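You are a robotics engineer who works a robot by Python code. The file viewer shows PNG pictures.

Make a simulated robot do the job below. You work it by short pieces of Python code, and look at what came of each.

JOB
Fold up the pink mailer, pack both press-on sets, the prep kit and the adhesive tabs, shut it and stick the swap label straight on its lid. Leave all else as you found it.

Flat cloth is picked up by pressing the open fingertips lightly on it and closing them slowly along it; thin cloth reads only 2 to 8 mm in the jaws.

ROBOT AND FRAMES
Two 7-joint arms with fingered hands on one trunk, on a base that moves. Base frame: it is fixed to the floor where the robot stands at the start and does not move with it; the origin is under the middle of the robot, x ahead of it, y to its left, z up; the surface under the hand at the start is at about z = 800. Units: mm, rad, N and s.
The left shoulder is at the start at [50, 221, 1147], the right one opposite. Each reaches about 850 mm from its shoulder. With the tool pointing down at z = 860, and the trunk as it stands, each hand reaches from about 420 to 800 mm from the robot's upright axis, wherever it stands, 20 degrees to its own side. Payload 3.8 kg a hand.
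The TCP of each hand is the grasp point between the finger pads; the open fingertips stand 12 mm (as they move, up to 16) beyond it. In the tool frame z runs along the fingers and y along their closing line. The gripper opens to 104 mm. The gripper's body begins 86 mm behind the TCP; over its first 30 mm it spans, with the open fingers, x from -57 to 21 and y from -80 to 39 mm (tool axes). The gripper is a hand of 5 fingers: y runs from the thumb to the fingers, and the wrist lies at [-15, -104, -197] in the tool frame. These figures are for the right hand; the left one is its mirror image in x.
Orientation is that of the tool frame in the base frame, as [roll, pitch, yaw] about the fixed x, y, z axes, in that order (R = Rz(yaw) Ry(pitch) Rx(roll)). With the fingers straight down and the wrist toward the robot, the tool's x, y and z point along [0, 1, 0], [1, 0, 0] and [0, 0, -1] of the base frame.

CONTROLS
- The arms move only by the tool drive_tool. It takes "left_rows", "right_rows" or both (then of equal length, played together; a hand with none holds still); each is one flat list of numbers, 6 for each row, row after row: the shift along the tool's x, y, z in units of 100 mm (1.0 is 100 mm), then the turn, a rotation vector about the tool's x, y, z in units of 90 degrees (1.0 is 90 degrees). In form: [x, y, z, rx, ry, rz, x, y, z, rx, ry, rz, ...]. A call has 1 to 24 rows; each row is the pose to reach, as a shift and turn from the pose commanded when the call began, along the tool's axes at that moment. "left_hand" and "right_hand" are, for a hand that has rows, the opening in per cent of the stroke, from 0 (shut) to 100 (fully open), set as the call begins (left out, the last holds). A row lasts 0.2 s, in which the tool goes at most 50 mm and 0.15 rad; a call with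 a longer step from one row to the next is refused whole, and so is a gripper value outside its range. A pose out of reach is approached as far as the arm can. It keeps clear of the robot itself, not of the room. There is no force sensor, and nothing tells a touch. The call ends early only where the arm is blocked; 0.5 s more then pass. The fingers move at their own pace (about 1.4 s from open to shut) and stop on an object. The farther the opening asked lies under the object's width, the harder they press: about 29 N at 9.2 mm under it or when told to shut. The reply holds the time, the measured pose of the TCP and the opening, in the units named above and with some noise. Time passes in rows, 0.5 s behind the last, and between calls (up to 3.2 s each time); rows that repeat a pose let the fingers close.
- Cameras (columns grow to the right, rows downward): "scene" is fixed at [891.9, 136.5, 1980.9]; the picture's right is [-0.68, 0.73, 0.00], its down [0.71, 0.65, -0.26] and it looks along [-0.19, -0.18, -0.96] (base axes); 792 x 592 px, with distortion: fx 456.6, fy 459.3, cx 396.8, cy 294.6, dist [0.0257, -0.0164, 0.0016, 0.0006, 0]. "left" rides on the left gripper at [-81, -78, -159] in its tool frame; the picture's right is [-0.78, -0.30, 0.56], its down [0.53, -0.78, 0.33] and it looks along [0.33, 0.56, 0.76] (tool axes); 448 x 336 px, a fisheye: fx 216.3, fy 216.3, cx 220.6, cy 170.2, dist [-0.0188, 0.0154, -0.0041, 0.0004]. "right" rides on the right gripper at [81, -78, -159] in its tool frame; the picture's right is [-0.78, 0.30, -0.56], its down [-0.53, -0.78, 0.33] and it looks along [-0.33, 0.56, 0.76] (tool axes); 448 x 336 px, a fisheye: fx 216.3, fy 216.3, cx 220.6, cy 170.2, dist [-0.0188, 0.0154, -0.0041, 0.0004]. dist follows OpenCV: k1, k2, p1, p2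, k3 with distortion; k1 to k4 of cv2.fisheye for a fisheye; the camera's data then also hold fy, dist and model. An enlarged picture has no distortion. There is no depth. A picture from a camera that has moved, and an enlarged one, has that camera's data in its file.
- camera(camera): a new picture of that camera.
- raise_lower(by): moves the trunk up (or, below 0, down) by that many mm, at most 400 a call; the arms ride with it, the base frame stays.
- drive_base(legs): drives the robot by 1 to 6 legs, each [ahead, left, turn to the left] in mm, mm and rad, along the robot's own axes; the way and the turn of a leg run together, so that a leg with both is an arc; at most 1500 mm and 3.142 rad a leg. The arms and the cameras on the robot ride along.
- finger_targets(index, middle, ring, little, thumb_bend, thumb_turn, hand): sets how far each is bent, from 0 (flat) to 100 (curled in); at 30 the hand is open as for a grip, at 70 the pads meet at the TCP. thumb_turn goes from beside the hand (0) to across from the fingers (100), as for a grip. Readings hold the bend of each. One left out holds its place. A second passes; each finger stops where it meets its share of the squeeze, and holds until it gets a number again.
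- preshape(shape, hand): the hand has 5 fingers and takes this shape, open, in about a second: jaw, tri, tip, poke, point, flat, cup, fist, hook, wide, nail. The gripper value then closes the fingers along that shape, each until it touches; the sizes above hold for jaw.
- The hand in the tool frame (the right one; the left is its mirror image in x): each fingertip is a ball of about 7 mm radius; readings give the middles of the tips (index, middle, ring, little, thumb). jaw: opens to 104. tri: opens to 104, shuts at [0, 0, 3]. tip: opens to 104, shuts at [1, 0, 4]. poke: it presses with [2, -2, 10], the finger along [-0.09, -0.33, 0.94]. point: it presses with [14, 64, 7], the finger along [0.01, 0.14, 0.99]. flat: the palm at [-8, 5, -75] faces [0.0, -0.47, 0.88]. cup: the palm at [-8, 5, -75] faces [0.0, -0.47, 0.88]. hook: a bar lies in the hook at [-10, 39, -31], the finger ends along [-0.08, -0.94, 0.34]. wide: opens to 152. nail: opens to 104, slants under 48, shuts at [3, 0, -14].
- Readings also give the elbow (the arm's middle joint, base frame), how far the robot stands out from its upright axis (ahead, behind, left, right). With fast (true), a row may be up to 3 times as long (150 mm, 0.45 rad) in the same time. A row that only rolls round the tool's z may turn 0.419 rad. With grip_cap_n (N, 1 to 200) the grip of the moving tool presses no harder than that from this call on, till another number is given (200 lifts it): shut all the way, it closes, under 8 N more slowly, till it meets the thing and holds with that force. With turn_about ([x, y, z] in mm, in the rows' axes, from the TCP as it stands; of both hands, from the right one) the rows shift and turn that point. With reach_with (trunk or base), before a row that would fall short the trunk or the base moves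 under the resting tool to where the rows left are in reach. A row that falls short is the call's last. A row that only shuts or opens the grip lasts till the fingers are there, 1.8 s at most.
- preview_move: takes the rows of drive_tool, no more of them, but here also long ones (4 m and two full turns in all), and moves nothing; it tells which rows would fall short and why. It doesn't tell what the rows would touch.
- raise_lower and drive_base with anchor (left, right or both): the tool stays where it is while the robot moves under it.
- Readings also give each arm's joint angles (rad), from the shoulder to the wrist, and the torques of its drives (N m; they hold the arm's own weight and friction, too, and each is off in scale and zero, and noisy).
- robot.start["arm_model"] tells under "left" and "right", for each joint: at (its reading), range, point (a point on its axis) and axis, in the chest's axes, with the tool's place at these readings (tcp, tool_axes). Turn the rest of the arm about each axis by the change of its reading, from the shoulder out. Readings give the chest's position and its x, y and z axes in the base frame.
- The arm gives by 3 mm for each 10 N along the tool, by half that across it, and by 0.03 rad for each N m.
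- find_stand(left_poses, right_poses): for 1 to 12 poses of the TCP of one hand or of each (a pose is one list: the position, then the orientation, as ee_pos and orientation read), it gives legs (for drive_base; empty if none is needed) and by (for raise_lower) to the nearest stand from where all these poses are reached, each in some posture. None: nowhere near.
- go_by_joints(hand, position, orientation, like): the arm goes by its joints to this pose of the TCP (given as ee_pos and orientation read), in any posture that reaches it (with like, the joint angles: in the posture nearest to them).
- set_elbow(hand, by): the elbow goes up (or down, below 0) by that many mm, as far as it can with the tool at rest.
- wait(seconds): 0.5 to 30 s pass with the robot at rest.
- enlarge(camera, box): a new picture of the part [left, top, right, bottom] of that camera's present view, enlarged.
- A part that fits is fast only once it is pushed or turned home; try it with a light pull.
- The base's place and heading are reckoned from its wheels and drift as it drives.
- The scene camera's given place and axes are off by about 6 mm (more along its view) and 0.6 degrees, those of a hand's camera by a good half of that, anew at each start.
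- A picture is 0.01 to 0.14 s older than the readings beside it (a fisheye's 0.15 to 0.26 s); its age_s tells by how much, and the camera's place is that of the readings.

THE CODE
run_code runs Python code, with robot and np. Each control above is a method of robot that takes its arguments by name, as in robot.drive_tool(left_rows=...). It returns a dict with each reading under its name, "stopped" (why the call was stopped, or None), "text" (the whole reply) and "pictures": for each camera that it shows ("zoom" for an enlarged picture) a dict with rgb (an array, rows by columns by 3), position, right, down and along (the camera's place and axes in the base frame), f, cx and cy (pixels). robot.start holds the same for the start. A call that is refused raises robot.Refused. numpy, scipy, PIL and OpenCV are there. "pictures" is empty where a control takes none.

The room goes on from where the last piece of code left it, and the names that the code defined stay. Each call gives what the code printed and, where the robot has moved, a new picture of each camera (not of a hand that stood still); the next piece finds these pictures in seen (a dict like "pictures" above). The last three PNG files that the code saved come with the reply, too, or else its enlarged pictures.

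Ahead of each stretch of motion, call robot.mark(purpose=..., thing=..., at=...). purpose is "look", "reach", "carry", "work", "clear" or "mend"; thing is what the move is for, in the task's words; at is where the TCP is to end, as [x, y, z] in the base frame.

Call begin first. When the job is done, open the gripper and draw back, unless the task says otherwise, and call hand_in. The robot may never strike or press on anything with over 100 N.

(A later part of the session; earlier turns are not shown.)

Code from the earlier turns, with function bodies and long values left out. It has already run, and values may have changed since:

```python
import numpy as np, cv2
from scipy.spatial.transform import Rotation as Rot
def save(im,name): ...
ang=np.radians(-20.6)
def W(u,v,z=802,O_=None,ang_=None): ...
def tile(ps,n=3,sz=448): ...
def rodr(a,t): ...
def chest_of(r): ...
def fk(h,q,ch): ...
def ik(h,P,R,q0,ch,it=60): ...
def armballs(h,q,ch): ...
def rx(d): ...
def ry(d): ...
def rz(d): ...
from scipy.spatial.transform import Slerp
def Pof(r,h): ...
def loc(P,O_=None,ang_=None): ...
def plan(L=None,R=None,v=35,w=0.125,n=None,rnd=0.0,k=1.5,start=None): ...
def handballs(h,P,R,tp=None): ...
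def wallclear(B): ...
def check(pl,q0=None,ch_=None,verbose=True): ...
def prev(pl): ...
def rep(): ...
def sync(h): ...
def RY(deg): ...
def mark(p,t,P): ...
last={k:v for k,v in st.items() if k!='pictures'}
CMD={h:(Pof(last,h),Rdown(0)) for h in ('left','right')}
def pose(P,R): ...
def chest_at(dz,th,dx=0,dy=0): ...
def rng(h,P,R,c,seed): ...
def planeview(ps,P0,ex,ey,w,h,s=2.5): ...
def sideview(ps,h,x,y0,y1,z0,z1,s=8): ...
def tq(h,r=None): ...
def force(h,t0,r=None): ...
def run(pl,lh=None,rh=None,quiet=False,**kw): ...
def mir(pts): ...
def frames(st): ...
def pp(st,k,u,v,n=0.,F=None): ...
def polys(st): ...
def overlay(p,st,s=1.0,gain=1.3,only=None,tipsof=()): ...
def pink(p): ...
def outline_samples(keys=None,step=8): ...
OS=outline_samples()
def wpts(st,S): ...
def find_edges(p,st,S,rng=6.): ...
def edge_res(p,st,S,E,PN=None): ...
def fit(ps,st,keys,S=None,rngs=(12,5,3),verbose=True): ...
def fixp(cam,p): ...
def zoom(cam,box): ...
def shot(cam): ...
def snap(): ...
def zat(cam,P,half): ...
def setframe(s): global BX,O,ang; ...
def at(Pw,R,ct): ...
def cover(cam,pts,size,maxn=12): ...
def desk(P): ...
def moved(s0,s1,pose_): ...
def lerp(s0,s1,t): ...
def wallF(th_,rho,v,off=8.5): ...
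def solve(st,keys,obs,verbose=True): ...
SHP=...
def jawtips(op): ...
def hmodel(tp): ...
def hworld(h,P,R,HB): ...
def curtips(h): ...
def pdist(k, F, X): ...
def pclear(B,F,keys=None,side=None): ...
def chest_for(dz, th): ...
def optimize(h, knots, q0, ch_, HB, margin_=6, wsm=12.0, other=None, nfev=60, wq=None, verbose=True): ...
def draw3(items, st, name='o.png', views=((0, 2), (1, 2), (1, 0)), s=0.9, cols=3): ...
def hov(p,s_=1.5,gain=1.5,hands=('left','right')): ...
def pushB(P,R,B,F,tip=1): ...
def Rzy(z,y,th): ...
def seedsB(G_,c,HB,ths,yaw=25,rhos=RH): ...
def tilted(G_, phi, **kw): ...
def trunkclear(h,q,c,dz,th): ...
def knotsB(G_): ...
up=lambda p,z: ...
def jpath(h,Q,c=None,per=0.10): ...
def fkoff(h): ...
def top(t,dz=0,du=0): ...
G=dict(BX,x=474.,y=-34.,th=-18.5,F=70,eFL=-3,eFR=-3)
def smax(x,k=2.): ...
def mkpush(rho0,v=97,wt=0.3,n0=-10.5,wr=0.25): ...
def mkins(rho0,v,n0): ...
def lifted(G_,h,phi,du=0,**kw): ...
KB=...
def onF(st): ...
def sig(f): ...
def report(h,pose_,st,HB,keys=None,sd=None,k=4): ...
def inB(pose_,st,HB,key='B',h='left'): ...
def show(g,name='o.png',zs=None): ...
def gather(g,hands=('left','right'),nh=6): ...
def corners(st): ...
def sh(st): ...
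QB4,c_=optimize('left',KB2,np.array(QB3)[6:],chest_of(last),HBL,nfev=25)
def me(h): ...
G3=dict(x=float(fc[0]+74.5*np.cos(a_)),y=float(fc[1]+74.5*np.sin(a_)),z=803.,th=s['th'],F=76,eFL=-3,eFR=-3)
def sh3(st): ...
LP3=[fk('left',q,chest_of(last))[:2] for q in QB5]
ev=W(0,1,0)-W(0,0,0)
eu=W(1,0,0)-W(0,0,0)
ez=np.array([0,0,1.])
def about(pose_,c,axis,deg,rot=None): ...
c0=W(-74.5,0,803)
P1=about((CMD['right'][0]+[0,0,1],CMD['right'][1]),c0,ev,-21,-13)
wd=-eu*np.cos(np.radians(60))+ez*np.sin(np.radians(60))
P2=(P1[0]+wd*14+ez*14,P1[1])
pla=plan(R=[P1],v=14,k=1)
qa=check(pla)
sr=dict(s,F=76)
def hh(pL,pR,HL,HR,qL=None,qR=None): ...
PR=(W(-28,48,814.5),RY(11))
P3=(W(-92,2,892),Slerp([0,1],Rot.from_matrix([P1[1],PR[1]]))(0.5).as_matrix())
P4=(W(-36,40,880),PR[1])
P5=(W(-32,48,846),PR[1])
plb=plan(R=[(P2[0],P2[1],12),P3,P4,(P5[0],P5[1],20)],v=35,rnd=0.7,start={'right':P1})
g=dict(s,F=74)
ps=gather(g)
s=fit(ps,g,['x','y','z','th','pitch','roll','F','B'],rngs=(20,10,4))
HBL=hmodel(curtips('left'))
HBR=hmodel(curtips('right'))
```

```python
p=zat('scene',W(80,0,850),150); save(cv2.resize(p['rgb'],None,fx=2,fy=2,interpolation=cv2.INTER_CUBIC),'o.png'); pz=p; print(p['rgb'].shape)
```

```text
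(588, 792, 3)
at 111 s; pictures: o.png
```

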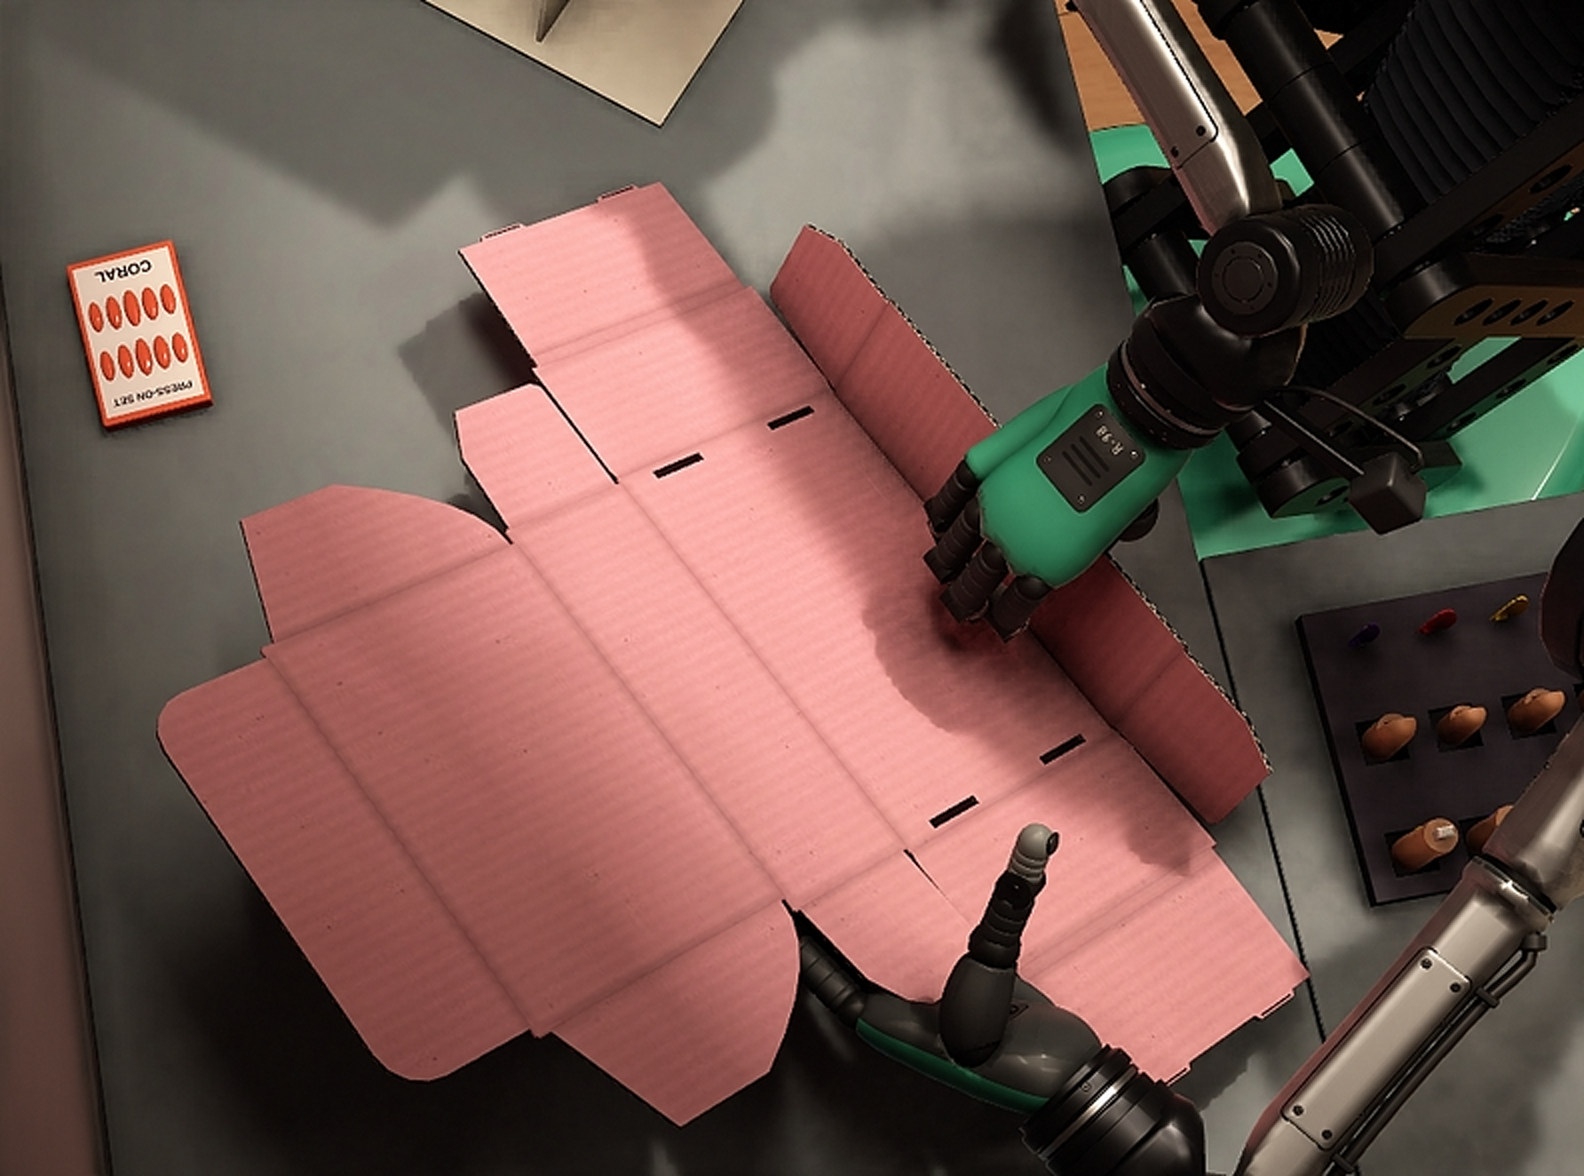

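```python
h2=lambda x,y:((x+.5)/2-.5,(y+.5)/2-.5)
obs=[(pz,h2(660,183),'iR',(-69,-270)),(pz,h2(460,248),'iR',(69,-270)),(pz,h2(1310,975),'iL',(-69,270)),(pz,h2(242,521),'dR',(263.5,-171.2)),(pz,h2(682,1125),'dL',(263.5,171.2)),
 (pz,h2(264,652),'lid',(293,-107.7)),(pz,h2(543,1038),'lid',(293,107.7)),(pz,h2(617,484),'base',(74.5,-118.5)),(pz,h2(906,850),'base',(74.5,118.5)),(pz,h2(1215,846),'oL',(-76,192.5)),(pz,h2(752,288),'oR',(-76,-192.5)),
 (pz,h2(1270,772),'eFL',(-129.5,185.5)),(pz,h2(809,225),'eFR',(-129.5,-185.5))]
g=solve(dict(G3,x=520,y=-20,z=835,th=-12,pitch=-26,F=70,B=0),['x','y','z','th','pitch','roll','F'],obs)
ps=gather(g); s=fit(ps,g,['x','y','z','th','pitch','roll','F','B','lid'],rngs=(10,5,3))
print(loc(pp(s,'base',-74.5,0)), 'L in B',inB(me('left'),s,HBL).round().tolist(),report('left',me('left'),s,HBL))
print('R in base',inB(me('right'),s,HBR,'base','right').round().tolist(),'R in F',inB(me('right'),s,HBR,'F','right').round().tolist(),report('right',me('right'),s,HBR)); print(corners(s))
print(curtips('right'),curtips('left'))
show(s)
```

```text
{'x': 536.0, 'y': -29.9, 'z': 842.4, 'th': -13.3, 'pitch': -25.0, 'roll': 3.5, 'F': 84.5} res [ 0.8 -1.9  0.3  1.6 -2.8  0.6 -0.7 -1.3  0.1  0.8  0.3 -0.2  0.3 -1.7  0.1 -0.5  0.9 -0.2 -0.8 -1.   0.2 -1.4  4.  -0.7  2.3  1.9 -0.7 -0.9 -0.3  0.3 -0.8
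  1.1  0.   0.6 -0.  -0.2 -1.5  0.9  0.4]
{'x': 535.1, 'y': -29.61, 'z': 846.15, 'th': -13.88, 'pitch': -26.2, 'roll': 4.46, 'F': 92.76, 'B': -4.05, 'lid': 2.3} n 334 rms 0.96
[-17.97  10.59 813.26] L in B [[149.0, 81.0, -10.0], [135.0, 73.0, -9.0], [117.0, 76.0, -15.0], [98.0, 94.0, -24.0], [98.0, 167.0, 107.0]] ['45:iL -9', '44:iL -8', '43:iL -8', '39:eBL -6']
R in base [[-51.0, 49.0, 18.0], [-51.0, 32.0, 19.0], [-50.0, 16.0, 22.0], [-41.0, 1.0, 34.0], [-90.0, 42.0, 37.0]] R in F [[-93.0, 49.0, 22.0], [-94.0, 32.0, 22.0], [-98.0, 16.0, 24.0], [-110.0, 1.0, 31.0], [-111.0, 42.0, -17.0]] ['32:F 0', '33:F 3', '31:F 7', '34:F 7']
{('iL', -69): [-228.0, 7.0, 835.0], ('iL', 69): [-277.0, 121.0, 895.0], ('iR', -69): [260.0, 235.0, 797.0], ('iR', 69): [212.0, 349.0, 858.0], ('base', -74.5, 118): [-89.0, 67.0, 821.0], ('base', -74.5, -118): [125.0, 166.0, 805.0]}
[[  6.2  20.6   3.4]
 [-11.1  19.7   3.7]
 [-26.9  19.2   0.9]
 [-43.4  21.3 -11.8]
 [  0.2 -23.1   3. ]] [[  3.8  75.1  -7.6]
 [-10.6  75.8   0.1]
 [-29.   72.9  -5. ]
 [-46.7  64.4 -24.1]
 [ -2.5 -77.7  -7.8]]
at 111 s; pictures: o.png
```

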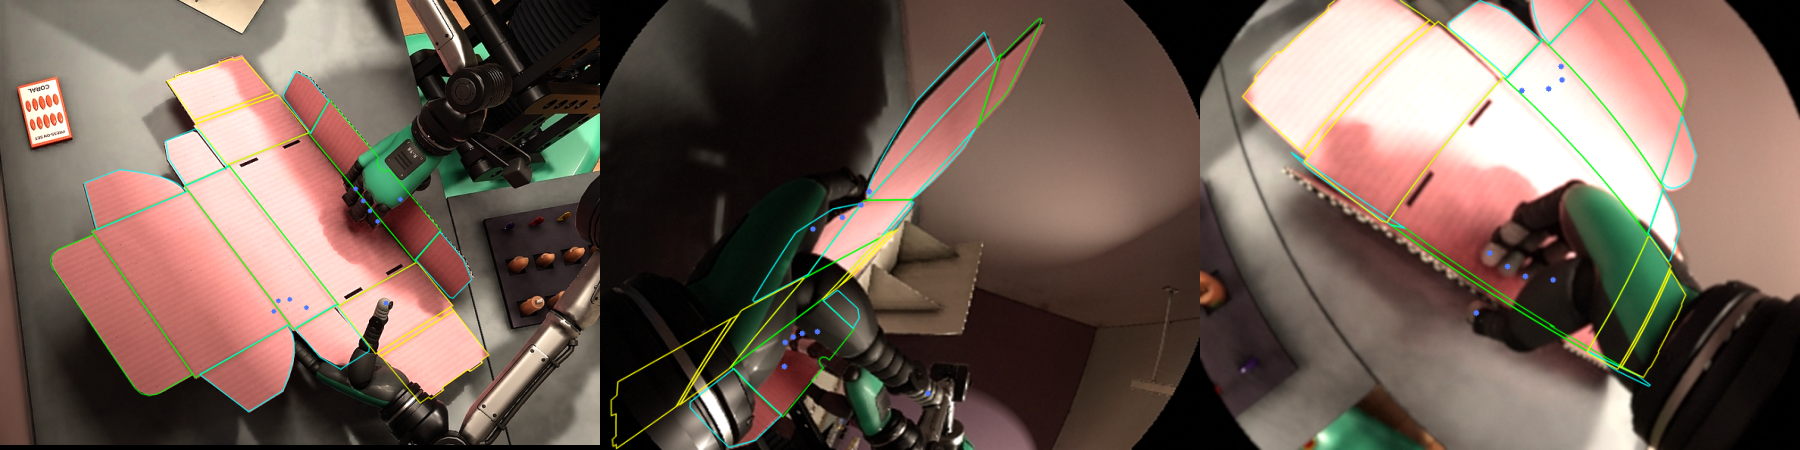

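```python
G4=dict(G3,x=478.,y=-27.,th=-20.5,F=88)
Rt=RY(13)@rx(-11)
A=(pp(s,'F',-124,40,2),Rt)
sB=tilted(G4,23); Bp=(pp(sB,'F',-124,40,2),Rt)
print(loc(CMD['right'][0]),loc(A[0]),loc(Bp[0]),(rz(-np.degrees(ang))@Rt).T.round(2))
pla=plan(R=[A],v=14,k=1); qa=check(pla)
for p_ in pla['right']: print(report('right',p_,s,HBR,['F','base'],k=3))
plb=plan(R=[Bp],v=16,start={'right':A}); check(plb,qa)
print(hh(CMD['left'],Bp,HBL,HBR)); print(corners(G4))
print(report('left',me('left'),sB,HBL),inB(me('left'),sB,HBL).round().tolist())
```

```text
[-32.  48. 846.] [-41.79  43.73 862.13] [-100.13   39.19  848.71] [[-0.22  0.97  0.  ]
 [ 0.96  0.22  0.19]
 [ 0.19  0.04 -0.98]]
n 3 errL 0.0 margL 0.35 errR 0.0 margR 0.13 | hands 20 sign 51 wall 229 
  qL [ 0.96  0.57 -0.4   0.43  2.22 -1.65  0.63] [ 365.  256. 1033.] 
  qR [ 1.38 -0.04 -1.75  1.67 -2.73  1.46 -1.5 ] [ 232. -281. 1088.]
['32:F 5', '33:F 6', '34:F 9']
['33:F 11', '4:F 11', '34:F 12']
['0:F 12', '4:F 12', '1:F 12']
n 6 errL 0.0 margL 0.35 errR 0.0 margR 0.08 | hands 14 sign 51 wall 229 
  qL [ 0.96  0.57 -0.4   0.43  2.22 -1.65  0.63] [ 365.  256. 1033.] 
  qR [ 1.33 -0.06 -1.81  1.79 -2.79  1.58 -1.39] [ 229. -274. 1074.]
('d 17 L65 R49', [-210.0, 196.0, 1012.0], [-232.0, 95.0, 997.0])
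{('iL', -69): [-216.0, -12.0, 803.0], ('iL', 69): [-255.0, 121.0, 803.0], ('iR', -69): [302.0, 141.0, 803.0], ('iR', 69): [263.0, 273.0, 803.0], ('base', -74.5, 118): [-68.0, 26.0, 803.0], ('base', -74.5, -118): [158.0, 93.0, 803.0]}
['0:dL -2', '1:lid -1', '41:eBL 2', '10:dL 2'] [[200.0, 115.0, -7.0], [187.0, 105.0, -8.0], [168.0, 107.0, -12.0], [148.0, 124.0, -19.0], [143.0, 180.0, 120.0]]
at 111 s; pictures: none, as the robot has not moved
```

```python
Rt=RY(13)@rx(-9)
A=(pp(s,'F',-124,26,2),Rt); Bp=(pp(sB,'F',-124,26,2),Rt)
pla=plan(R=[A],v=16,k=1); qa=check(pla)
mark('mend','pink mailer: pinch front wall again',A[0]); run(pla,quiet=True)
run({'right':[A]},rh=0,grip_cap_n=20,quiet=True)
plb=plan(R=[Bp],v=16); check(plb)
mark('mend','pink mailer: draw the blank back',Bp[0]); run(plb)
def state(g,keys,rngs=(20,10,4),hands=('left','right')):
    global HBL,HBR
    s_=fit(gather(g,hands),g,keys,rngs=rngs); HBL=hmodel(curtips('left')); HBR=hmodel(curtips('right')); return s_
s=state(sB,['x','y','z','th','pitch','roll','F','B'])
print(loc(pp(s,'base',-74.5,0)), 'L in B',inB(me('left'),s,HBL).round().tolist(),report('left',me('left'),s,HBL))
print('R in F',inB(me('right'),s,HBR,'F','right').round().tolist()); print(corners(s))
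show(s)
```

```text
n 3 errL 0.0 margL 0.35 errR 0.0 margR 0.16 | hands 31 sign 51 wall 229 
  qL [ 0.96  0.57 -0.4   0.43  2.22 -1.65  0.63] [ 365.  256. 1033.] 
  qR [ 1.38  0.01 -1.73  1.7  -2.7   1.45 -1.52] [ 229. -295. 1088.]
n 6 errL 0.1 margL 0.35 errR 0.0 margR 0.10 | hands 26 sign 51 wall 229 
  qL [ 0.96  0.57 -0.4   0.42  2.22 -1.65  0.63] [ 366.  256. 1034.] 
  qR [ 1.32 -0.01 -1.78  1.83 -2.77  1.58 -1.42] [ 224. -289. 1071.]
L loc [120.6 143.  953.2] dev [ 1.1 -0.  -0.8] drot [ 0.1 -0.1 -0. ] open 137.6 q [ 0.98  0.56 -0.41  0.39  2.21 -1.67  0.62] elb [ 371.  251. 1037.]
R loc [-98.7  24.9 848.1] dev [ 1.2 -0.3 -0.6] drot [-0.3 -0.6  0. ] open 2.7 q [ 1.38 -0.02 -1.83  1.83 -2.73  1.56 -1.37] elb [ 230. -285. 1088.]
  sign clr 51 chest [2.5, -0.9, 1183.3] t 115.0 stopped None
{'x': 477.29, 'y': -39.24, 'z': 811.6, 'th': -24.34, 'pitch': -11.31, 'roll': 3.69, 'F': 83.99, 'B': 12.01} n 63 rms 1.58
[-74.9   -7.17 796.99] L in B [[190.0, 141.0, 25.0], [178.0, 131.0, 24.0], [160.0, 131.0, 20.0], [138.0, 146.0, 13.0], [130.0, 206.0, 149.0]] ['26:eBL -2', '25:eBL -1', '27:eBL -0', '28:eBL 1']
R in F [[-125.0, 40.0, -9.0], [-127.0, 23.0, -4.0], [-129.0, 8.0, -3.0], [-139.0, -6.0, 6.0], [-129.0, 31.0, -20.0]]
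{('iL', -69): [-213.0, 10.0, 815.0], ('iL', 69): [-243.0, 142.0, 842.0], ('iR', -69): [311.0, 134.0, 781.0], ('iR', 69): [282.0, 266.0, 808.0], ('base', -74.5, 118): [-65.0, 39.0, 804.0], ('base', -74.5, -118): [165.0, 93.0, 790.0]}
at 115 s; pictures: scene, right, o.png
```

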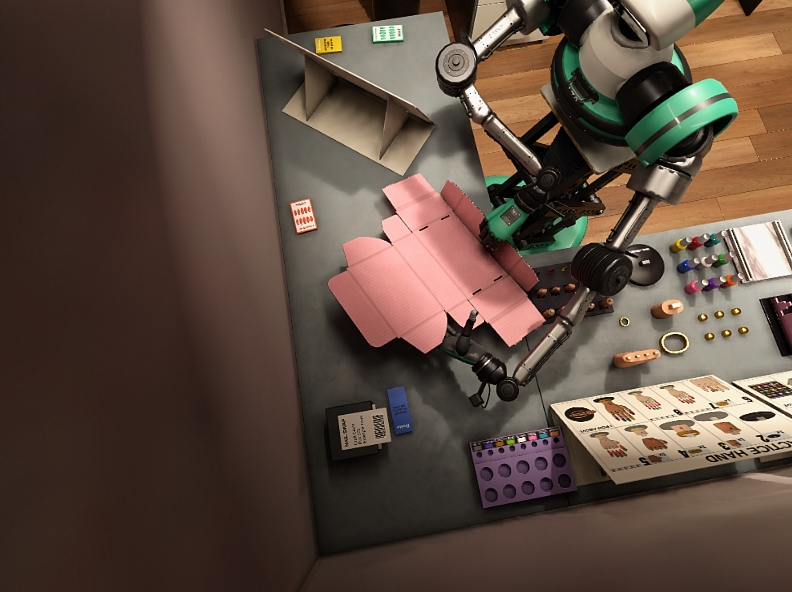

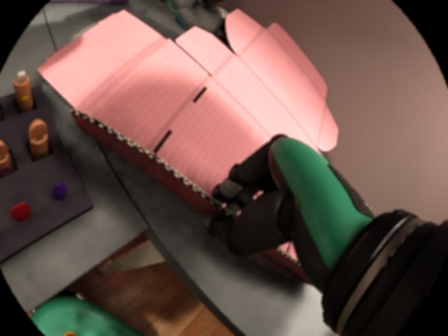

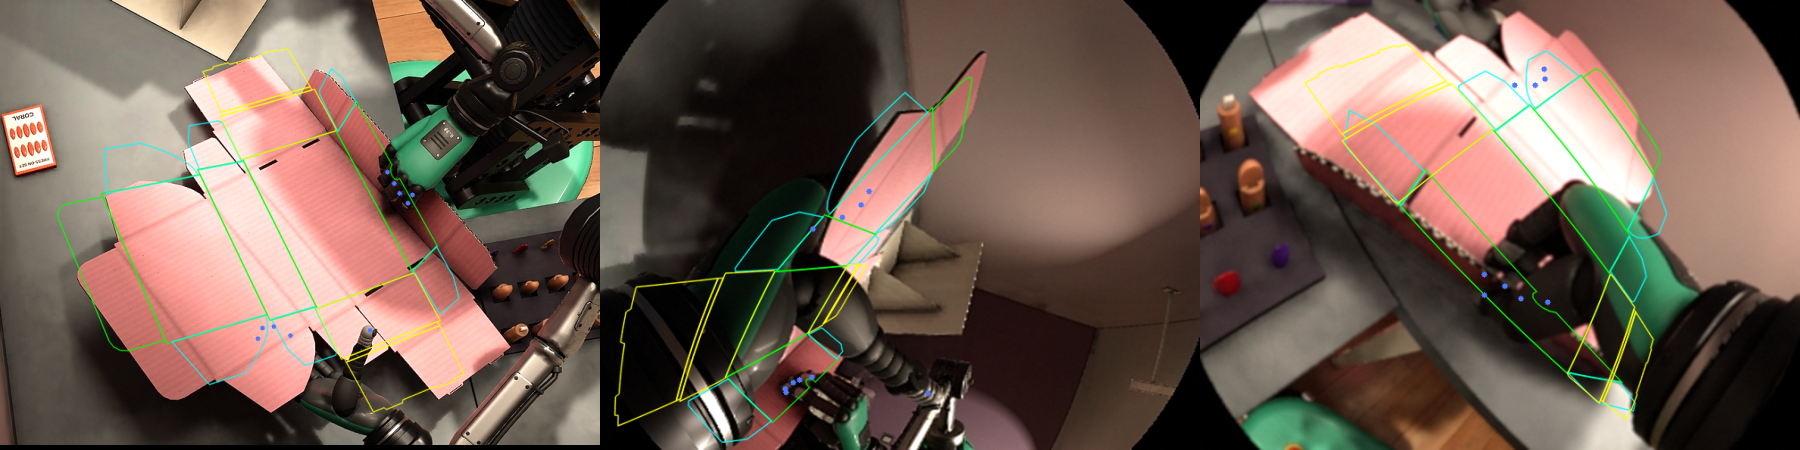

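```python
def gsearch(ps,g,keys,cands,rngs=(14,6,3)):
    best_=None
    for c_ in cands:
        g2=dict(g,**c_); n=sum(len(find_edges(p,g2,OS,8)) for p in ps)
        if best_ is None or n>best_[0]: best_=(n,g2)
    return fit(ps,best_[1],keys,rngs=rngs)
def pinned(st,Pw,k='F',u=-124,v=26,n=2):
    d=Pw-pp(st,k,u,v,n); return dict(x=st['x']+d[0],y=st['y']+d[1],z=st['z']+d[2])
g=dict(sB,th=-12,roll=4,F=90,pitch=-24); g.update(pinned(g,Pof(last,'right')))
ps=gather(g); cands=[]
for th in (-16,-13,-10,-7):
    for ro in (0,3,6):
        for pi in (-21,-25):
            g2=dict(g,th=th,roll=ro,pitch=pi); g2.update(pinned(g2,Pof(last,'right'))); cands.append(g2)
s=gsearch(ps,g,['x','y','z','th','pitch','roll','F','B'],cands)
print(loc(pp(s,'base',-74.5,0)), 'L in B',inB(me('left'),s,HBL).round().tolist(),report('left',me('left'),s,HBL))
print('R in F',inB(me('right'),s,HBR,'F','right').round().tolist()); print(corners(s)); print(curtips('right').tolist())
show(s); save(tile([zat('scene',pp(s,'iL',-69,240),50),zat('right',pp(s,'iL',-69,240),60)],2,700),'o2.png')
```

```text
{'x': 471.01, 'y': -22.95, 'z': 837.06, 'th': -12.6, 'pitch': -18.19, 'roll': 3.66, 'F': 85.93, 'B': -0.12} n 238 rms 1.00
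[-83.68  -8.9  813.8 ] L in B [[213.0, 86.0, -5.0], [199.0, 78.0, -6.0], [181.0, 82.0, -13.0], [164.0, 100.0, -23.0], [155.0, 172.0, 108.0]] ['0:lid -4', '1:lid -3', '5:dL -1', '35:dL -1']
R in F [[-104.0, 43.0, 5.0], [-106.0, 26.0, 7.0], [-110.0, 11.0, 5.0], [-120.0, -4.0, 11.0], [-108.0, 37.0, -7.0]]
{('iL', -69): [-192.0, -53.0, 832.0], ('iL', 69): [-245.0, 67.0, 875.0], ('iR', -69): [295.0, 179.0, 799.0], ('iR', 69): [241.0, 298.0, 842.0], ('base', -74.5, 118): [-52.0, 8.0, 821.0], ('base', -74.5, -118): [160.0, 109.0, 807.0]}
[[4.9, 2.0, 3.1], [-12.1, 2.1, 1.3], [-27.0, -1.0, -0.9], [-42.7, 1.8, -11.8], [-0.1, -11.3, 1.8]]
at 115 s; pictures: o.png, o2.png
```

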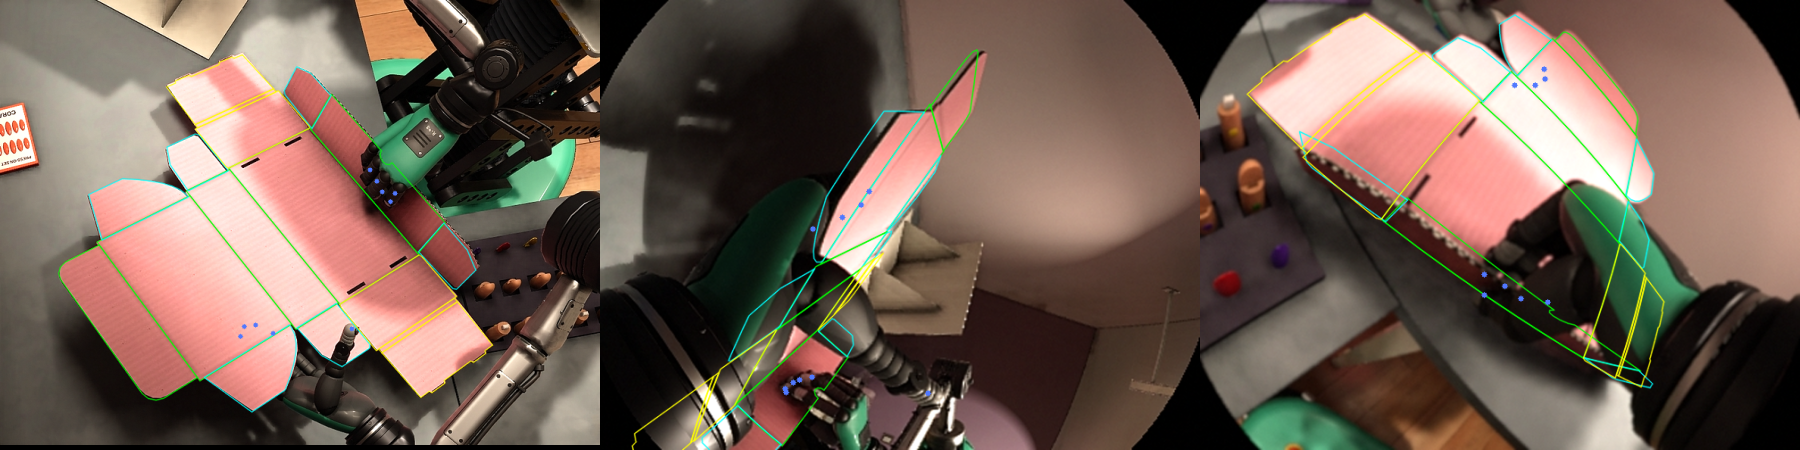

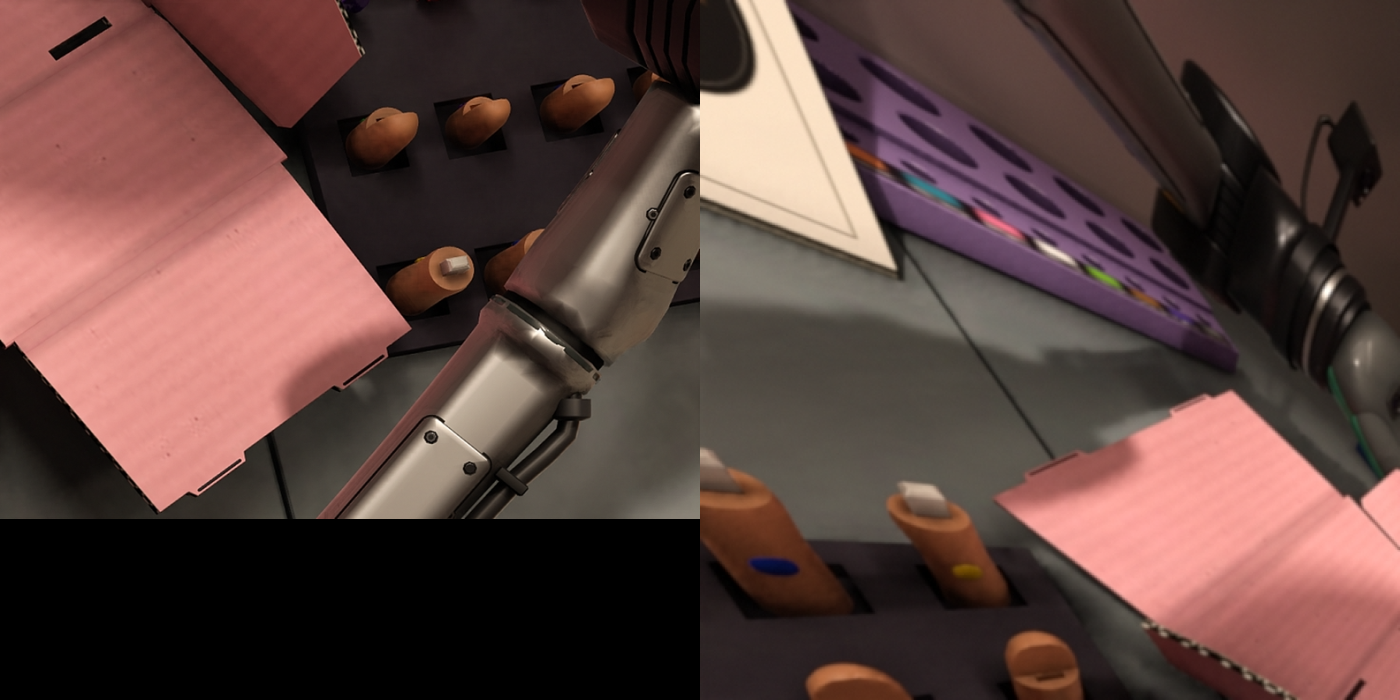

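```python
for x,y,th in ((478,-27,-20.5),(482,-24,-18.5),(484,-20,-19),(486,-18,-20),(486,-22,-17)):
    Gc=dict(G3,x=x,y=y,th=th,F=88); t_=tilted(Gc,21.5)
    print(x,y,th,corners(Gc)[('iL',-69)],inB(me('left'),t_,HBL)[:3].round().tolist(),report('left',me('left'),t_,HBL,keys=['eBL','oL','iL']))
G5=dict(G3,x=484.,y=-20.,th=-19.,F=88); t5=tilted(G5,21.5)
Fs=frames(s)['F']; relP=Fs[0].T@(Pof(last,'right')-Fs[1]); print(relP)
Ft=frames(t5)['F']; Bp=(Ft[1]+Ft[0]@relP,rz(t5['th']-s['th'])@CMD['right'][1])
print(loc(CMD['right'][0]),loc(Bp[0]))
plb=plan(R=[(Bp[0]+[0,0,9],Bp[1]),Bp],v=12,w=0.06,rnd=0.5); check(plb); print(hh(CMD['left'],Bp,HBL,HBR))
```

```text
478 -27 -20.5 [-216.0, -12.0, 803.0] [[200.0, 115.0, 0.0], [187.0, 105.0, -1.0], [168.0, 107.0, -6.0]] ['23:eBL -1', '41:eBL -0', '24:eBL 1', '25:eBL 4']
482 -24 -18.5 [-215.0, -18.0, 803.0] [[201.0, 104.0, -0.0], [187.0, 95.0, -1.0], [169.0, 97.0, -7.0]] ['41:eBL -4', '23:eBL -1', '24:eBL 2', '25:eBL 5']
484 -20 -19 [-221.0, -17.0, 803.0] [[199.0, 101.0, 0.0], [186.0, 92.0, -1.0], [168.0, 94.0, -6.0]] ['41:eBL -8', '23:eBL -3', '24:eBL 1', '25:eBL 4']
486 -18 -20 [-226.0, -13.0, 803.0] [[196.0, 102.0, 1.0], [183.0, 92.0, 0.0], [165.0, 94.0, -5.0]] ['41:eBL -12', '23:eBL -6', '24:eBL -0', '17:eBL 3']
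486 -22 -17 [-215.0, -23.0, 803.0] [[200.0, 96.0, 0.0], [187.0, 87.0, -1.0], [168.0, 90.0, -6.0]] ['41:eBL -5', '23:eBL -2', '24:eBL 2', '42:eBL 3']
[-107.52   37.89    3.99]
[-99.86  25.19 848.71] [-88.41  43.75 834.87]
n 5 errL 0.0 margL 0.35 errR 0.0 margR 0.14 | hands 0 sign 51 wall 229 
  qL [ 0.97  0.57 -0.4   0.42  2.22 -1.66  0.63] [ 366.  255. 1035.] 
  qR [ 1.33 -0.13 -1.82  1.67 -2.72  1.6  -1.33] [ 232. -256. 1075.]
('d -3 L65 R49', [-209.0, 194.0, 1013.0], [-208.0, 115.0, 988.0])
at 115 s; pictures: none, as the robot has not moved
```

```python
G5=dict(G3,x=482.,y=-24.,th=-18.5,F=88); t5=tilted(G5,23)
def shG(st,Gn):
    d=rz(Gn['th']-G['th'])@np.array([st['x']-G['x'],st['y']-G['y'],0]); return dict(st,x=Gn['x']+d[0],y=Gn['y']+d[1],th=Gn['th'],F=88)
KB3=[dict(k,st=shG(k['st'],G5)) for k in KB[6:13]]
QB5,c_=optimize('left',KB3,np.array(QB4)[:7],chest_of(last),HBL,nfev=25,verbose=False)
LP3=[fk('left',q,chest_of(last))[:2] for q in QB5]
for k,p_ in zip(KB3,LP3): print(loc(p_[0]).round(),report('left',p_,k['st'],HBL),inB(p_,k['st'],HBL)[[0,1,2]].round(0).tolist())
Ft=frames(t5)['F']; Bp=(Ft[1]+Ft[0]@relP,rz(t5['th']-s['th'])@CMD['right'][1])
mid=((Bp[0]+CMD['right'][0])/2+[0,0,6],Slerp([0,1],Rot.from_matrix([CMD['right'][1],Bp[1]]))(0.75).as_matrix())
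plb=plan(L=[LP3[0]],R=[mid,Bp],v=12,w=0.06,rnd=0.5); check(plb); print(hh(LP3[0],Bp,HBL,HBR))
mark('mend','pink mailer: turn the blank clear of the tray',Bp[0]); run(plb)
s=state(t5,['x','y','z','th','pitch','roll','F','B'])
print(loc(pp(s,'base',-74.5,0)), 'L in B',inB(me('left'),s,HBL).round().tolist(),report('left',me('left'),s,HBL))
print('R in F',inB(me('right'),s,HBR,'F','right').round().tolist()); print(corners(s))
show(s)
```

```text
[111. 146. 951.] ['0:dL 1', '1:lid 3', '41:eBL 5', '10:dL 6'] [[200.0, 108.0, -10.0], [187.0, 98.0, -12.0], [169.0, 100.0, -18.0]]
[105. 144. 940.] ['0:dL 2', '1:lid 2', '6:dL 4', '23:eBL 4'] [[199.0, 109.0, -11.0], [185.0, 101.0, -11.0], [166.0, 105.0, -15.0]]
[ 85. 141. 926.] ['1:lid 2', '0:lid 3', '5:dL 3', '2:lid 4'] [[194.0, 106.0, -12.0], [179.0, 100.0, -11.0], [161.0, 107.0, -13.0]]
[ 58. 137. 932.] ['1:lid 2', '2:lid 3', '35:dL 4', '0:lid 5'] [[188.0, 96.0, -14.0], [172.0, 94.0, -11.0], [156.0, 104.0, -12.0]]
[ 32. 137. 929.] ['1:lid 2', '2:lid 3', '30:dL 6', '0:lid 7'] [[178.0, 88.0, -16.0], [163.0, 89.0, -11.0], [149.0, 102.0, -12.0]]
[ 12. 143. 920.] ['1:lid 1', '2:B 3', '31:dL 4', '0:lid 8'] [[167.0, 87.0, -17.0], [153.0, 91.0, -10.0], [140.0, 106.0, -12.0]]
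[ -1. 149. 911.] ['1:B 1', '2:B 4', '0:lid 9', '16:lid 11'] [[160.0, 87.0, -18.0], [147.0, 94.0, -10.0], [135.0, 108.0, -13.0]]
n 5 errL 0.0 margL 0.33 errR 0.1 margR 0.14 | hands 3 sign 51 wall 228 
  qL [ 0.95  0.56 -0.36  0.39  2.25 -1.68  0.48] [ 364.  253. 1031.] 
  qR [ 1.33 -0.11 -1.82  1.69 -2.73  1.59 -1.33] [ 232. -262. 1075.]
('d -1 L65 R49', [-210.0, 192.0, 1010.0], [-210.0, 108.0, 987.0])
L loc [110.6 146.3 951.3] dev [-0.9 -0.1  0.1] drot [-0.2  0.   0. ] open 138.0 q [ 0.96  0.55 -0.36  0.36  2.24 -1.69  0.47] elb [ 362.  251. 1032.]
R loc [-89.3  38.1 834.7] dev [ 0.6 -0.4  0.1] drot [-0.7 -0.4  0.2] open 2.8 q [ 1.23 -0.09 -1.75  1.69 -2.83  1.63 -1.43] elb [ 220. -262. 1049.]
  sign clr 57 chest [2.5, -0.9, 1183.4] t 116.6 stopped None
{'x': 477.79, 'y': -19.29, 'z': 830.97, 'th': -15.06, 'pitch': -23.65, 'roll': 0.28, 'F': 89.82, 'B': -0.49} n 284 rms 0.94
[-76.61   0.31 801.08] L in B [[205.0, 94.0, -3.0], [192.0, 84.0, -5.0], [175.0, 87.0, -13.0], [156.0, 104.0, -23.0], [137.0, 169.0, 111.0]] ['0:lid -6', '1:lid -4', '5:dL -2', '10:lid -1']
R in F [[-105.0, 42.0, 7.0], [-106.0, 29.0, 7.0], [-110.0, 12.0, 6.0], [-120.0, -3.0, 11.0], [-110.0, 38.0, -6.0]]
{('iL', -69): [-209.0, -34.0, 804.0], ('iL', 69): [-256.0, 84.0, 860.0], ('iR', -69): [292.0, 168.0, 802.0], ('iR', 69): [245.0, 286.0, 857.0], ('base', -74.5, 118): [-66.0, 19.0, 802.0], ('base', -74.5, -118): [153.0, 107.0, 801.0]}
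at 117 s; pictures: scene, right, left, o.png
```

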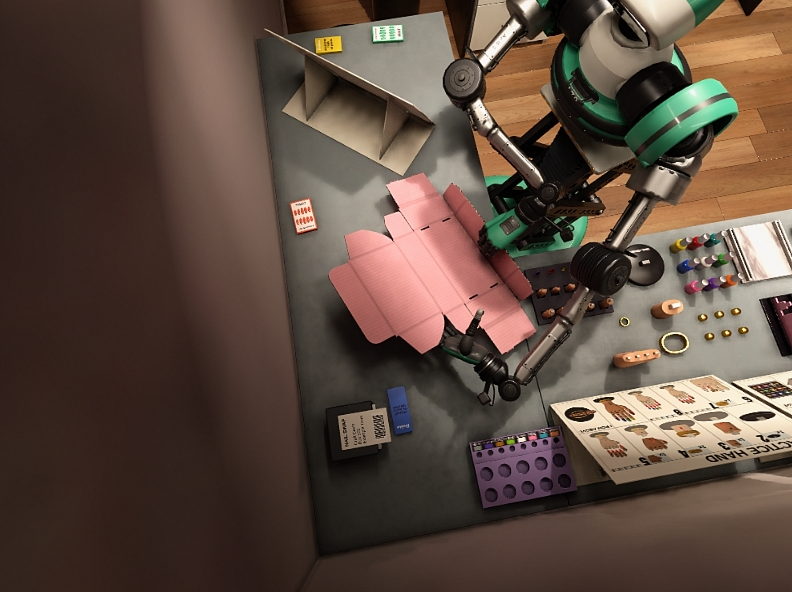

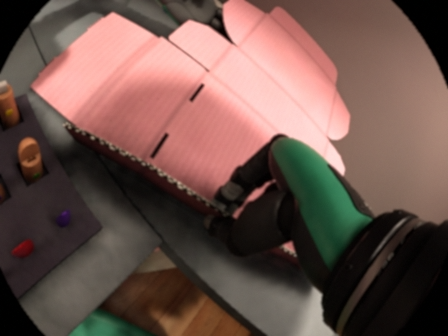

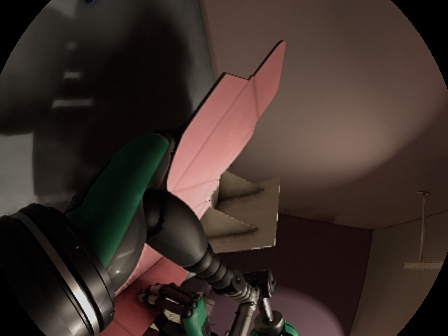

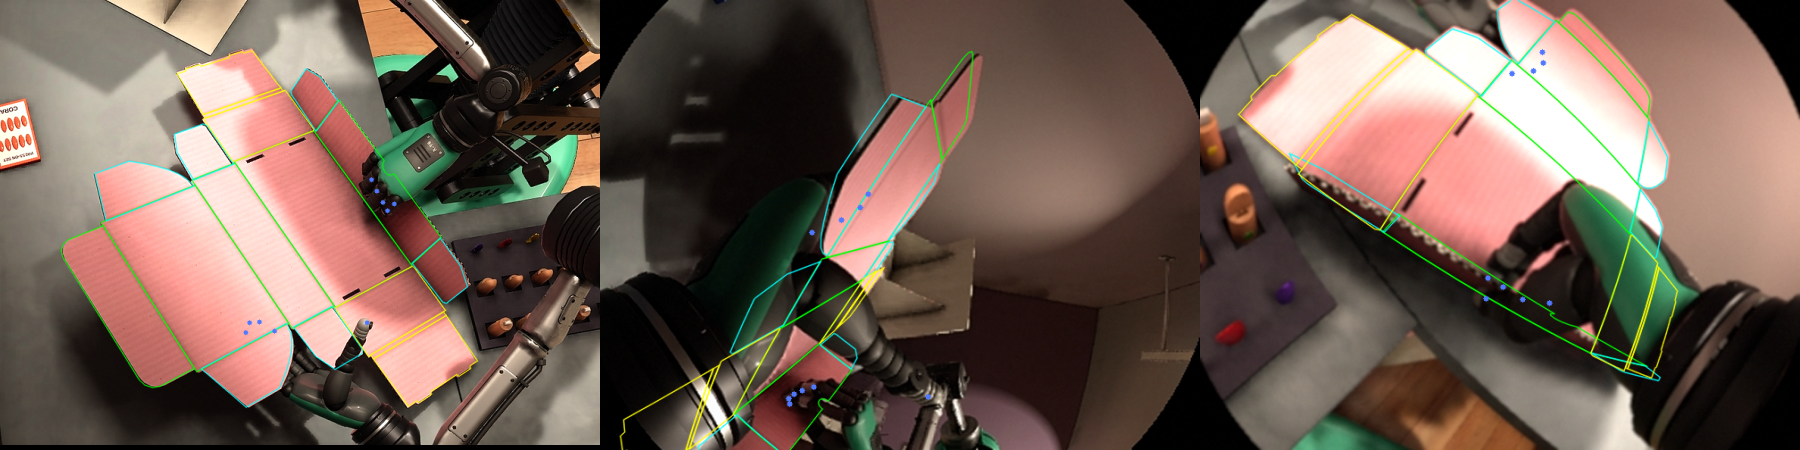

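```python
def flatof(s_,**kw):
    fc=pp(s_,'base',-74.5,0); a_=np.radians(s_['th'])
    return dict(dict(x=float(fc[0]+74.5*np.cos(a_)),y=float(fc[1]+74.5*np.sin(a_)),z=803.,th=s_['th'],F=s_.get('F',88),eFL=-3,eFR=-3),**kw)
G6=flatof(s); setframe(G6); ev=W(0,1,0)-W(0,0,0); eu=W(1,0,0)-W(0,0,0)
KB3=[dict(k,st=shG(k['st'],G6)) for k in KB[6:14]]
HJ=hmodel(SHP['jaw']); MID=[-11,59,3.6]
Rp=RY(6)@rx(2); PR=at(W(-20,34,811),Rp,MID)
QB5,c_=optimize('left',KB3,np.array(QB4)[:8],chest_of(last),HBL,nfev=25,verbose=False,other=hworld('right',*PR,HJ))
LP3=[fk('left',q,chest_of(last))[:2] for q in QB5]
print(loc(CMD['left'][0]),loc(CMD['right'][0]),loc(PR[0]),(rz(-G6['th'])@CMD['right'][1]).T.round(2))
for k,p_ in zip(KB3,LP3): print(k['st'].get('B'),loc(p_[0]).round(),report('left',p_,k['st'],HBL,k=2),inB(p_,k['st'],HBL)[[0,1,2]].round(0).tolist(),report('right',PR,k['st'],HJ,['F','B','lid','T'],k=2),hh(p_,PR,HBL,HJ)[0])
print(loc(hworld('right',*PR,HJ)[:5,:3]).round())
print(loc(hworld('right',*CMD['right'],HJ)[:5,:3]).round(),report('right',CMD['right'],s,HJ,['F','base']))
```

```text
[128.99 123.73 951.17] [-83.38  39.46 834.61] [-79.67  38.79 816.66] [[-0.01  1.    0.  ]
 [ 0.99  0.01  0.16]
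 [ 0.16  0.   -0.99]]
2 [126. 136. 953.] ['0:lid 2', '1:lid 3'] [[201.0, 106.0, -11.0], [187.0, 97.0, -12.0], [169.0, 100.0, -17.0]] ['31:F -8', '32:F 3'] d 17 L65 R49
28 [118. 135. 942.] ['0:dL 2', '1:lid 2'] [[199.0, 108.0, -11.0], [184.0, 101.0, -11.0], [166.0, 106.0, -15.0]] ['31:F 3', '30:F 3'] d 24 L65 R49
52 [100. 133. 930.] ['1:lid 2', '0:lid 3'] [[197.0, 105.0, -12.0], [182.0, 100.0, -11.0], [164.0, 108.0, -12.0]] ['30:F 11', '35:F 16'] d 32 L65 R49
68 [ 71. 129. 934.] ['1:lid 2', '2:lid 3'] [[188.0, 93.0, -14.0], [172.0, 91.0, -11.0], [157.0, 103.0, -12.0]] ['30:F 11', '35:F 16'] d 27 L65 R49
84 [ 46. 133. 931.] ['1:lid 1', '2:lid 3'] [[178.0, 88.0, -15.0], [162.0, 89.0, -10.0], [149.0, 103.0, -12.0]] ['30:F 11', '35:F 16'] d 54 L65 R49
100 [ 27. 136. 922.] ['1:lid 1', '2:B 4'] [[167.0, 84.0, -17.0], [153.0, 88.0, -10.0], [141.0, 103.0, -13.0]] ['30:F 11', '35:F 16'] d 62 L65 R49
115 [ 15. 136. 913.] ['1:B 1', '2:B 5'] [[159.0, 77.0, -17.0], [146.0, 84.0, -10.0], [134.0, 99.0, -14.0]] ['30:F 11', '35:F 16'] d 28 L65 R49
130 [  6. 138. 903.] ['1:B 1', '2:B 5'] [[153.0, 75.0, -18.0], [142.0, 83.0, -10.0], [128.0, 96.0, -14.0]] ['44:T 9', '45:T 10'] d 53 L0 R13
[[ -22.   51.  811.]
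 [ -20.   34.  811.]
 [ -18.   17.  815.]
 [ -18.    2.  834.]
 [-138.   33.  817.]]
[[ -25.   46.  840.]
 [ -24.   29.  840.]
 [ -25.   12.  844.]
 [ -30.   -3.  863.]
 [-141.   39.  824.]] ['1:base 7', '0:base 7', '2:base 10', '31:F 11']
at 117 s; pictures: none, as the robot has not moved
```

```python
mark('work','pink mailer: hold base down and fold back wall',PR[0])
run({'right':[CMD['right']]},rh=68,grip_cap_n=200,quiet=True)
print(curtips('right').tolist())
R0=at(W(-24,32,833),RY(3)@rx(-5),MID); R1=at(W(-21,33,814),RY(5)@rx(-1),MID); R2=at(W(-20,34,797),Rp,MID)
def rowsync(Ls,Rs,counts):
    out={'left':[],'right':[]}
    for h,S_ in (('left',Ls),('right',Rs)):
        if S_ is None: out.pop(h); continue
        prev_=CMD[h]
        for p_,n in zip(S_,counts):
            sl=Slerp([0,1],Rot.from_matrix([prev_[1],p_[1]]))
            for t in np.arange(1,n+1)/n: out[h].append((prev_[0]+(p_[0]-prev_[0])*t,sl(t).as_matrix()))
            prev_=p_
    return out
pl=rowsync([LP3[0],LP3[1],LP3[2]],[R0,R1,R2],[2,3,3]); check(pl)
run(pl)
g=dict(G6,B=52); s=state(g,['x','y','th','pitch','F','B','lid'])
print(loc(pp(s,'base',-74.5,0)), 'L in B',inB(me('left'),s,HBL).round().tolist(),report('left',me('left'),s,HBL))
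print('R in base',inB(me('right'),s,HBR,'base','right').round().tolist()); print(corners(s))
show(s)
```

```text
[[6.3, 56.1, 3.2], [-10.8, 58.7, 3.7], [-27.9, 58.9, 0.3], [-42.9, 55.0, -18.7], [0.1, -60.3, 1.9]]
n 8 errL 0.1 margL 0.30 errR 0.0 margR 0.06 | hands 8 sign 53 wall 216 
  qL [ 0.95  0.64 -0.45  0.5   2.11 -1.7   0.28] [ 363.  273. 1039.] 
  qR [ 1.2  -0.05 -1.7   1.6  -2.67  1.46 -1.6 ] [ 215. -272. 1042.]
L loc [ 99.1 133.3 930.9] dev [-0.8  0.4  1.4] drot [-0.2 -0.3  0.3] open 136.9 q [ 0.97  0.66 -0.54  0.5   2.19 -1.69  0.26] elb [ 362.  275. 1041.]
R loc [-77.9  39.1 812. ] dev [1.8 0.3 9.3] drot [-0.6 -2.7 -0.5] open 104.4 q [ 1.22 -0.05 -1.71  1.62 -2.69  1.48 -1.57] elb [ 214. -271. 1047.]
  sign clr 56 chest [0.2, -0.1, 1183.2] t 121.0 stopped None
{'x': 491.84, 'y': -14.44, 'th': -12.08, 'pitch': -0.48, 'F': 86.75, 'B': 51.18, 'lid': 2.66} n 234 rms 1.02
[-68.35   4.47 802.37] L in B [[197.0, 90.0, -8.0], [182.0, 84.0, -7.0], [165.0, 93.0, -10.0], [151.0, 117.0, -14.0], [187.0, 165.0, 123.0]] ['5:dL -3', '35:dL -2', '1:lid -0', '11:dL 1']
R in base [[-26.0, 44.0, 7.0], [-22.0, 26.0, 7.0], [-22.0, 10.0, 10.0], [-25.0, -5.0, 29.0], [-141.0, 33.0, 7.0]]
{('iL', -69): [-211.0, -42.0, 802.0], ('iL', 69): [-268.0, 84.0, 804.0], ('iR', -69): [280.0, 185.0, 802.0], ('iR', 69): [222.0, 310.0, 804.0], ('base', -74.5, 118): [-70.0, 17.0, 802.0], ('base', -74.5, -118): [144.0, 116.0, 802.0]}
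at 121 s; pictures: scene, right, left, o.png
```

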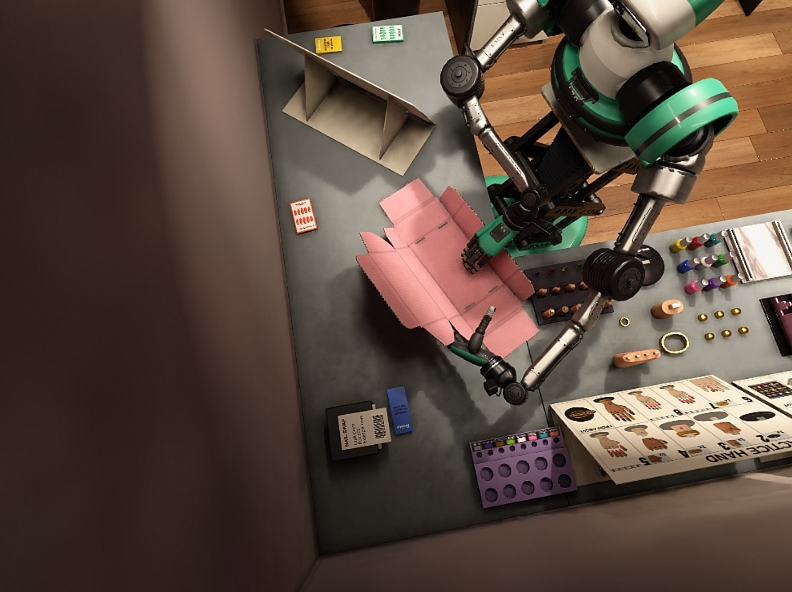

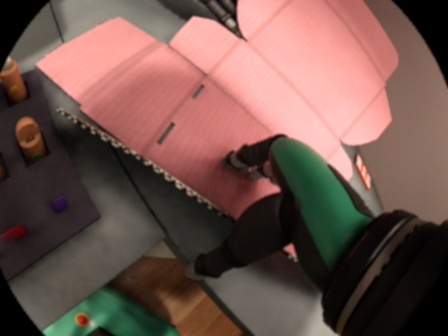

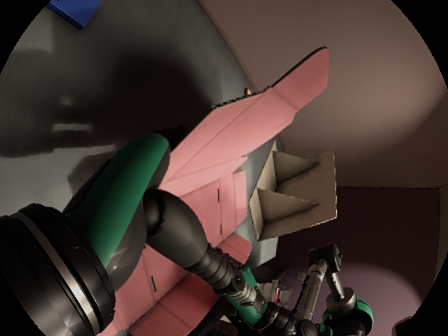

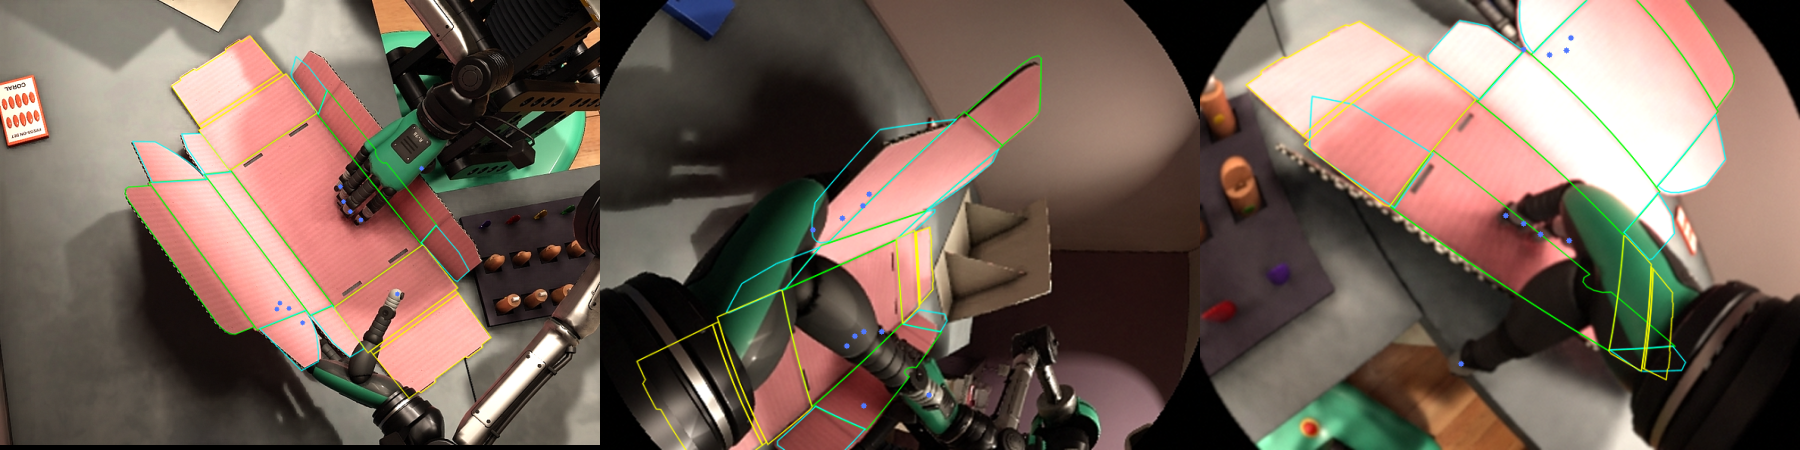

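```python
ps=gather(s)
SF=outline_samples(['F','eFL','eFR'],step=5)
for F_ in (50,55,60,65,70,75,80): print(F_,sum(len(find_edges(p,dict(s,F=F_),SF,4)) for p in ps),end='; ')
o=[overlay(zat(c,pp(s,'eFL',-120,150),hf),dict(s,F=62),1.0,only=['F','eFL','iL','oL']) for c,hf in (('scene',45),('right',70))]+[overlay(zat('scene',pp(s,'eFR',-120,-150),45),dict(s,F=62),1.0,only=['F','eFR','iR','oR'])]
save(tile(o,3,600),'o.png')
print(report('right',me('right'),dict(s,F=62),HBR,['F']))
```

```text
50 73; 55 43; 60 64; 65 99; 70 39; 75 44; 80 54; ['31:F -9', '30:F 3', '32:F 7', '33:F 22']
at 121 s; pictures: o.png
```

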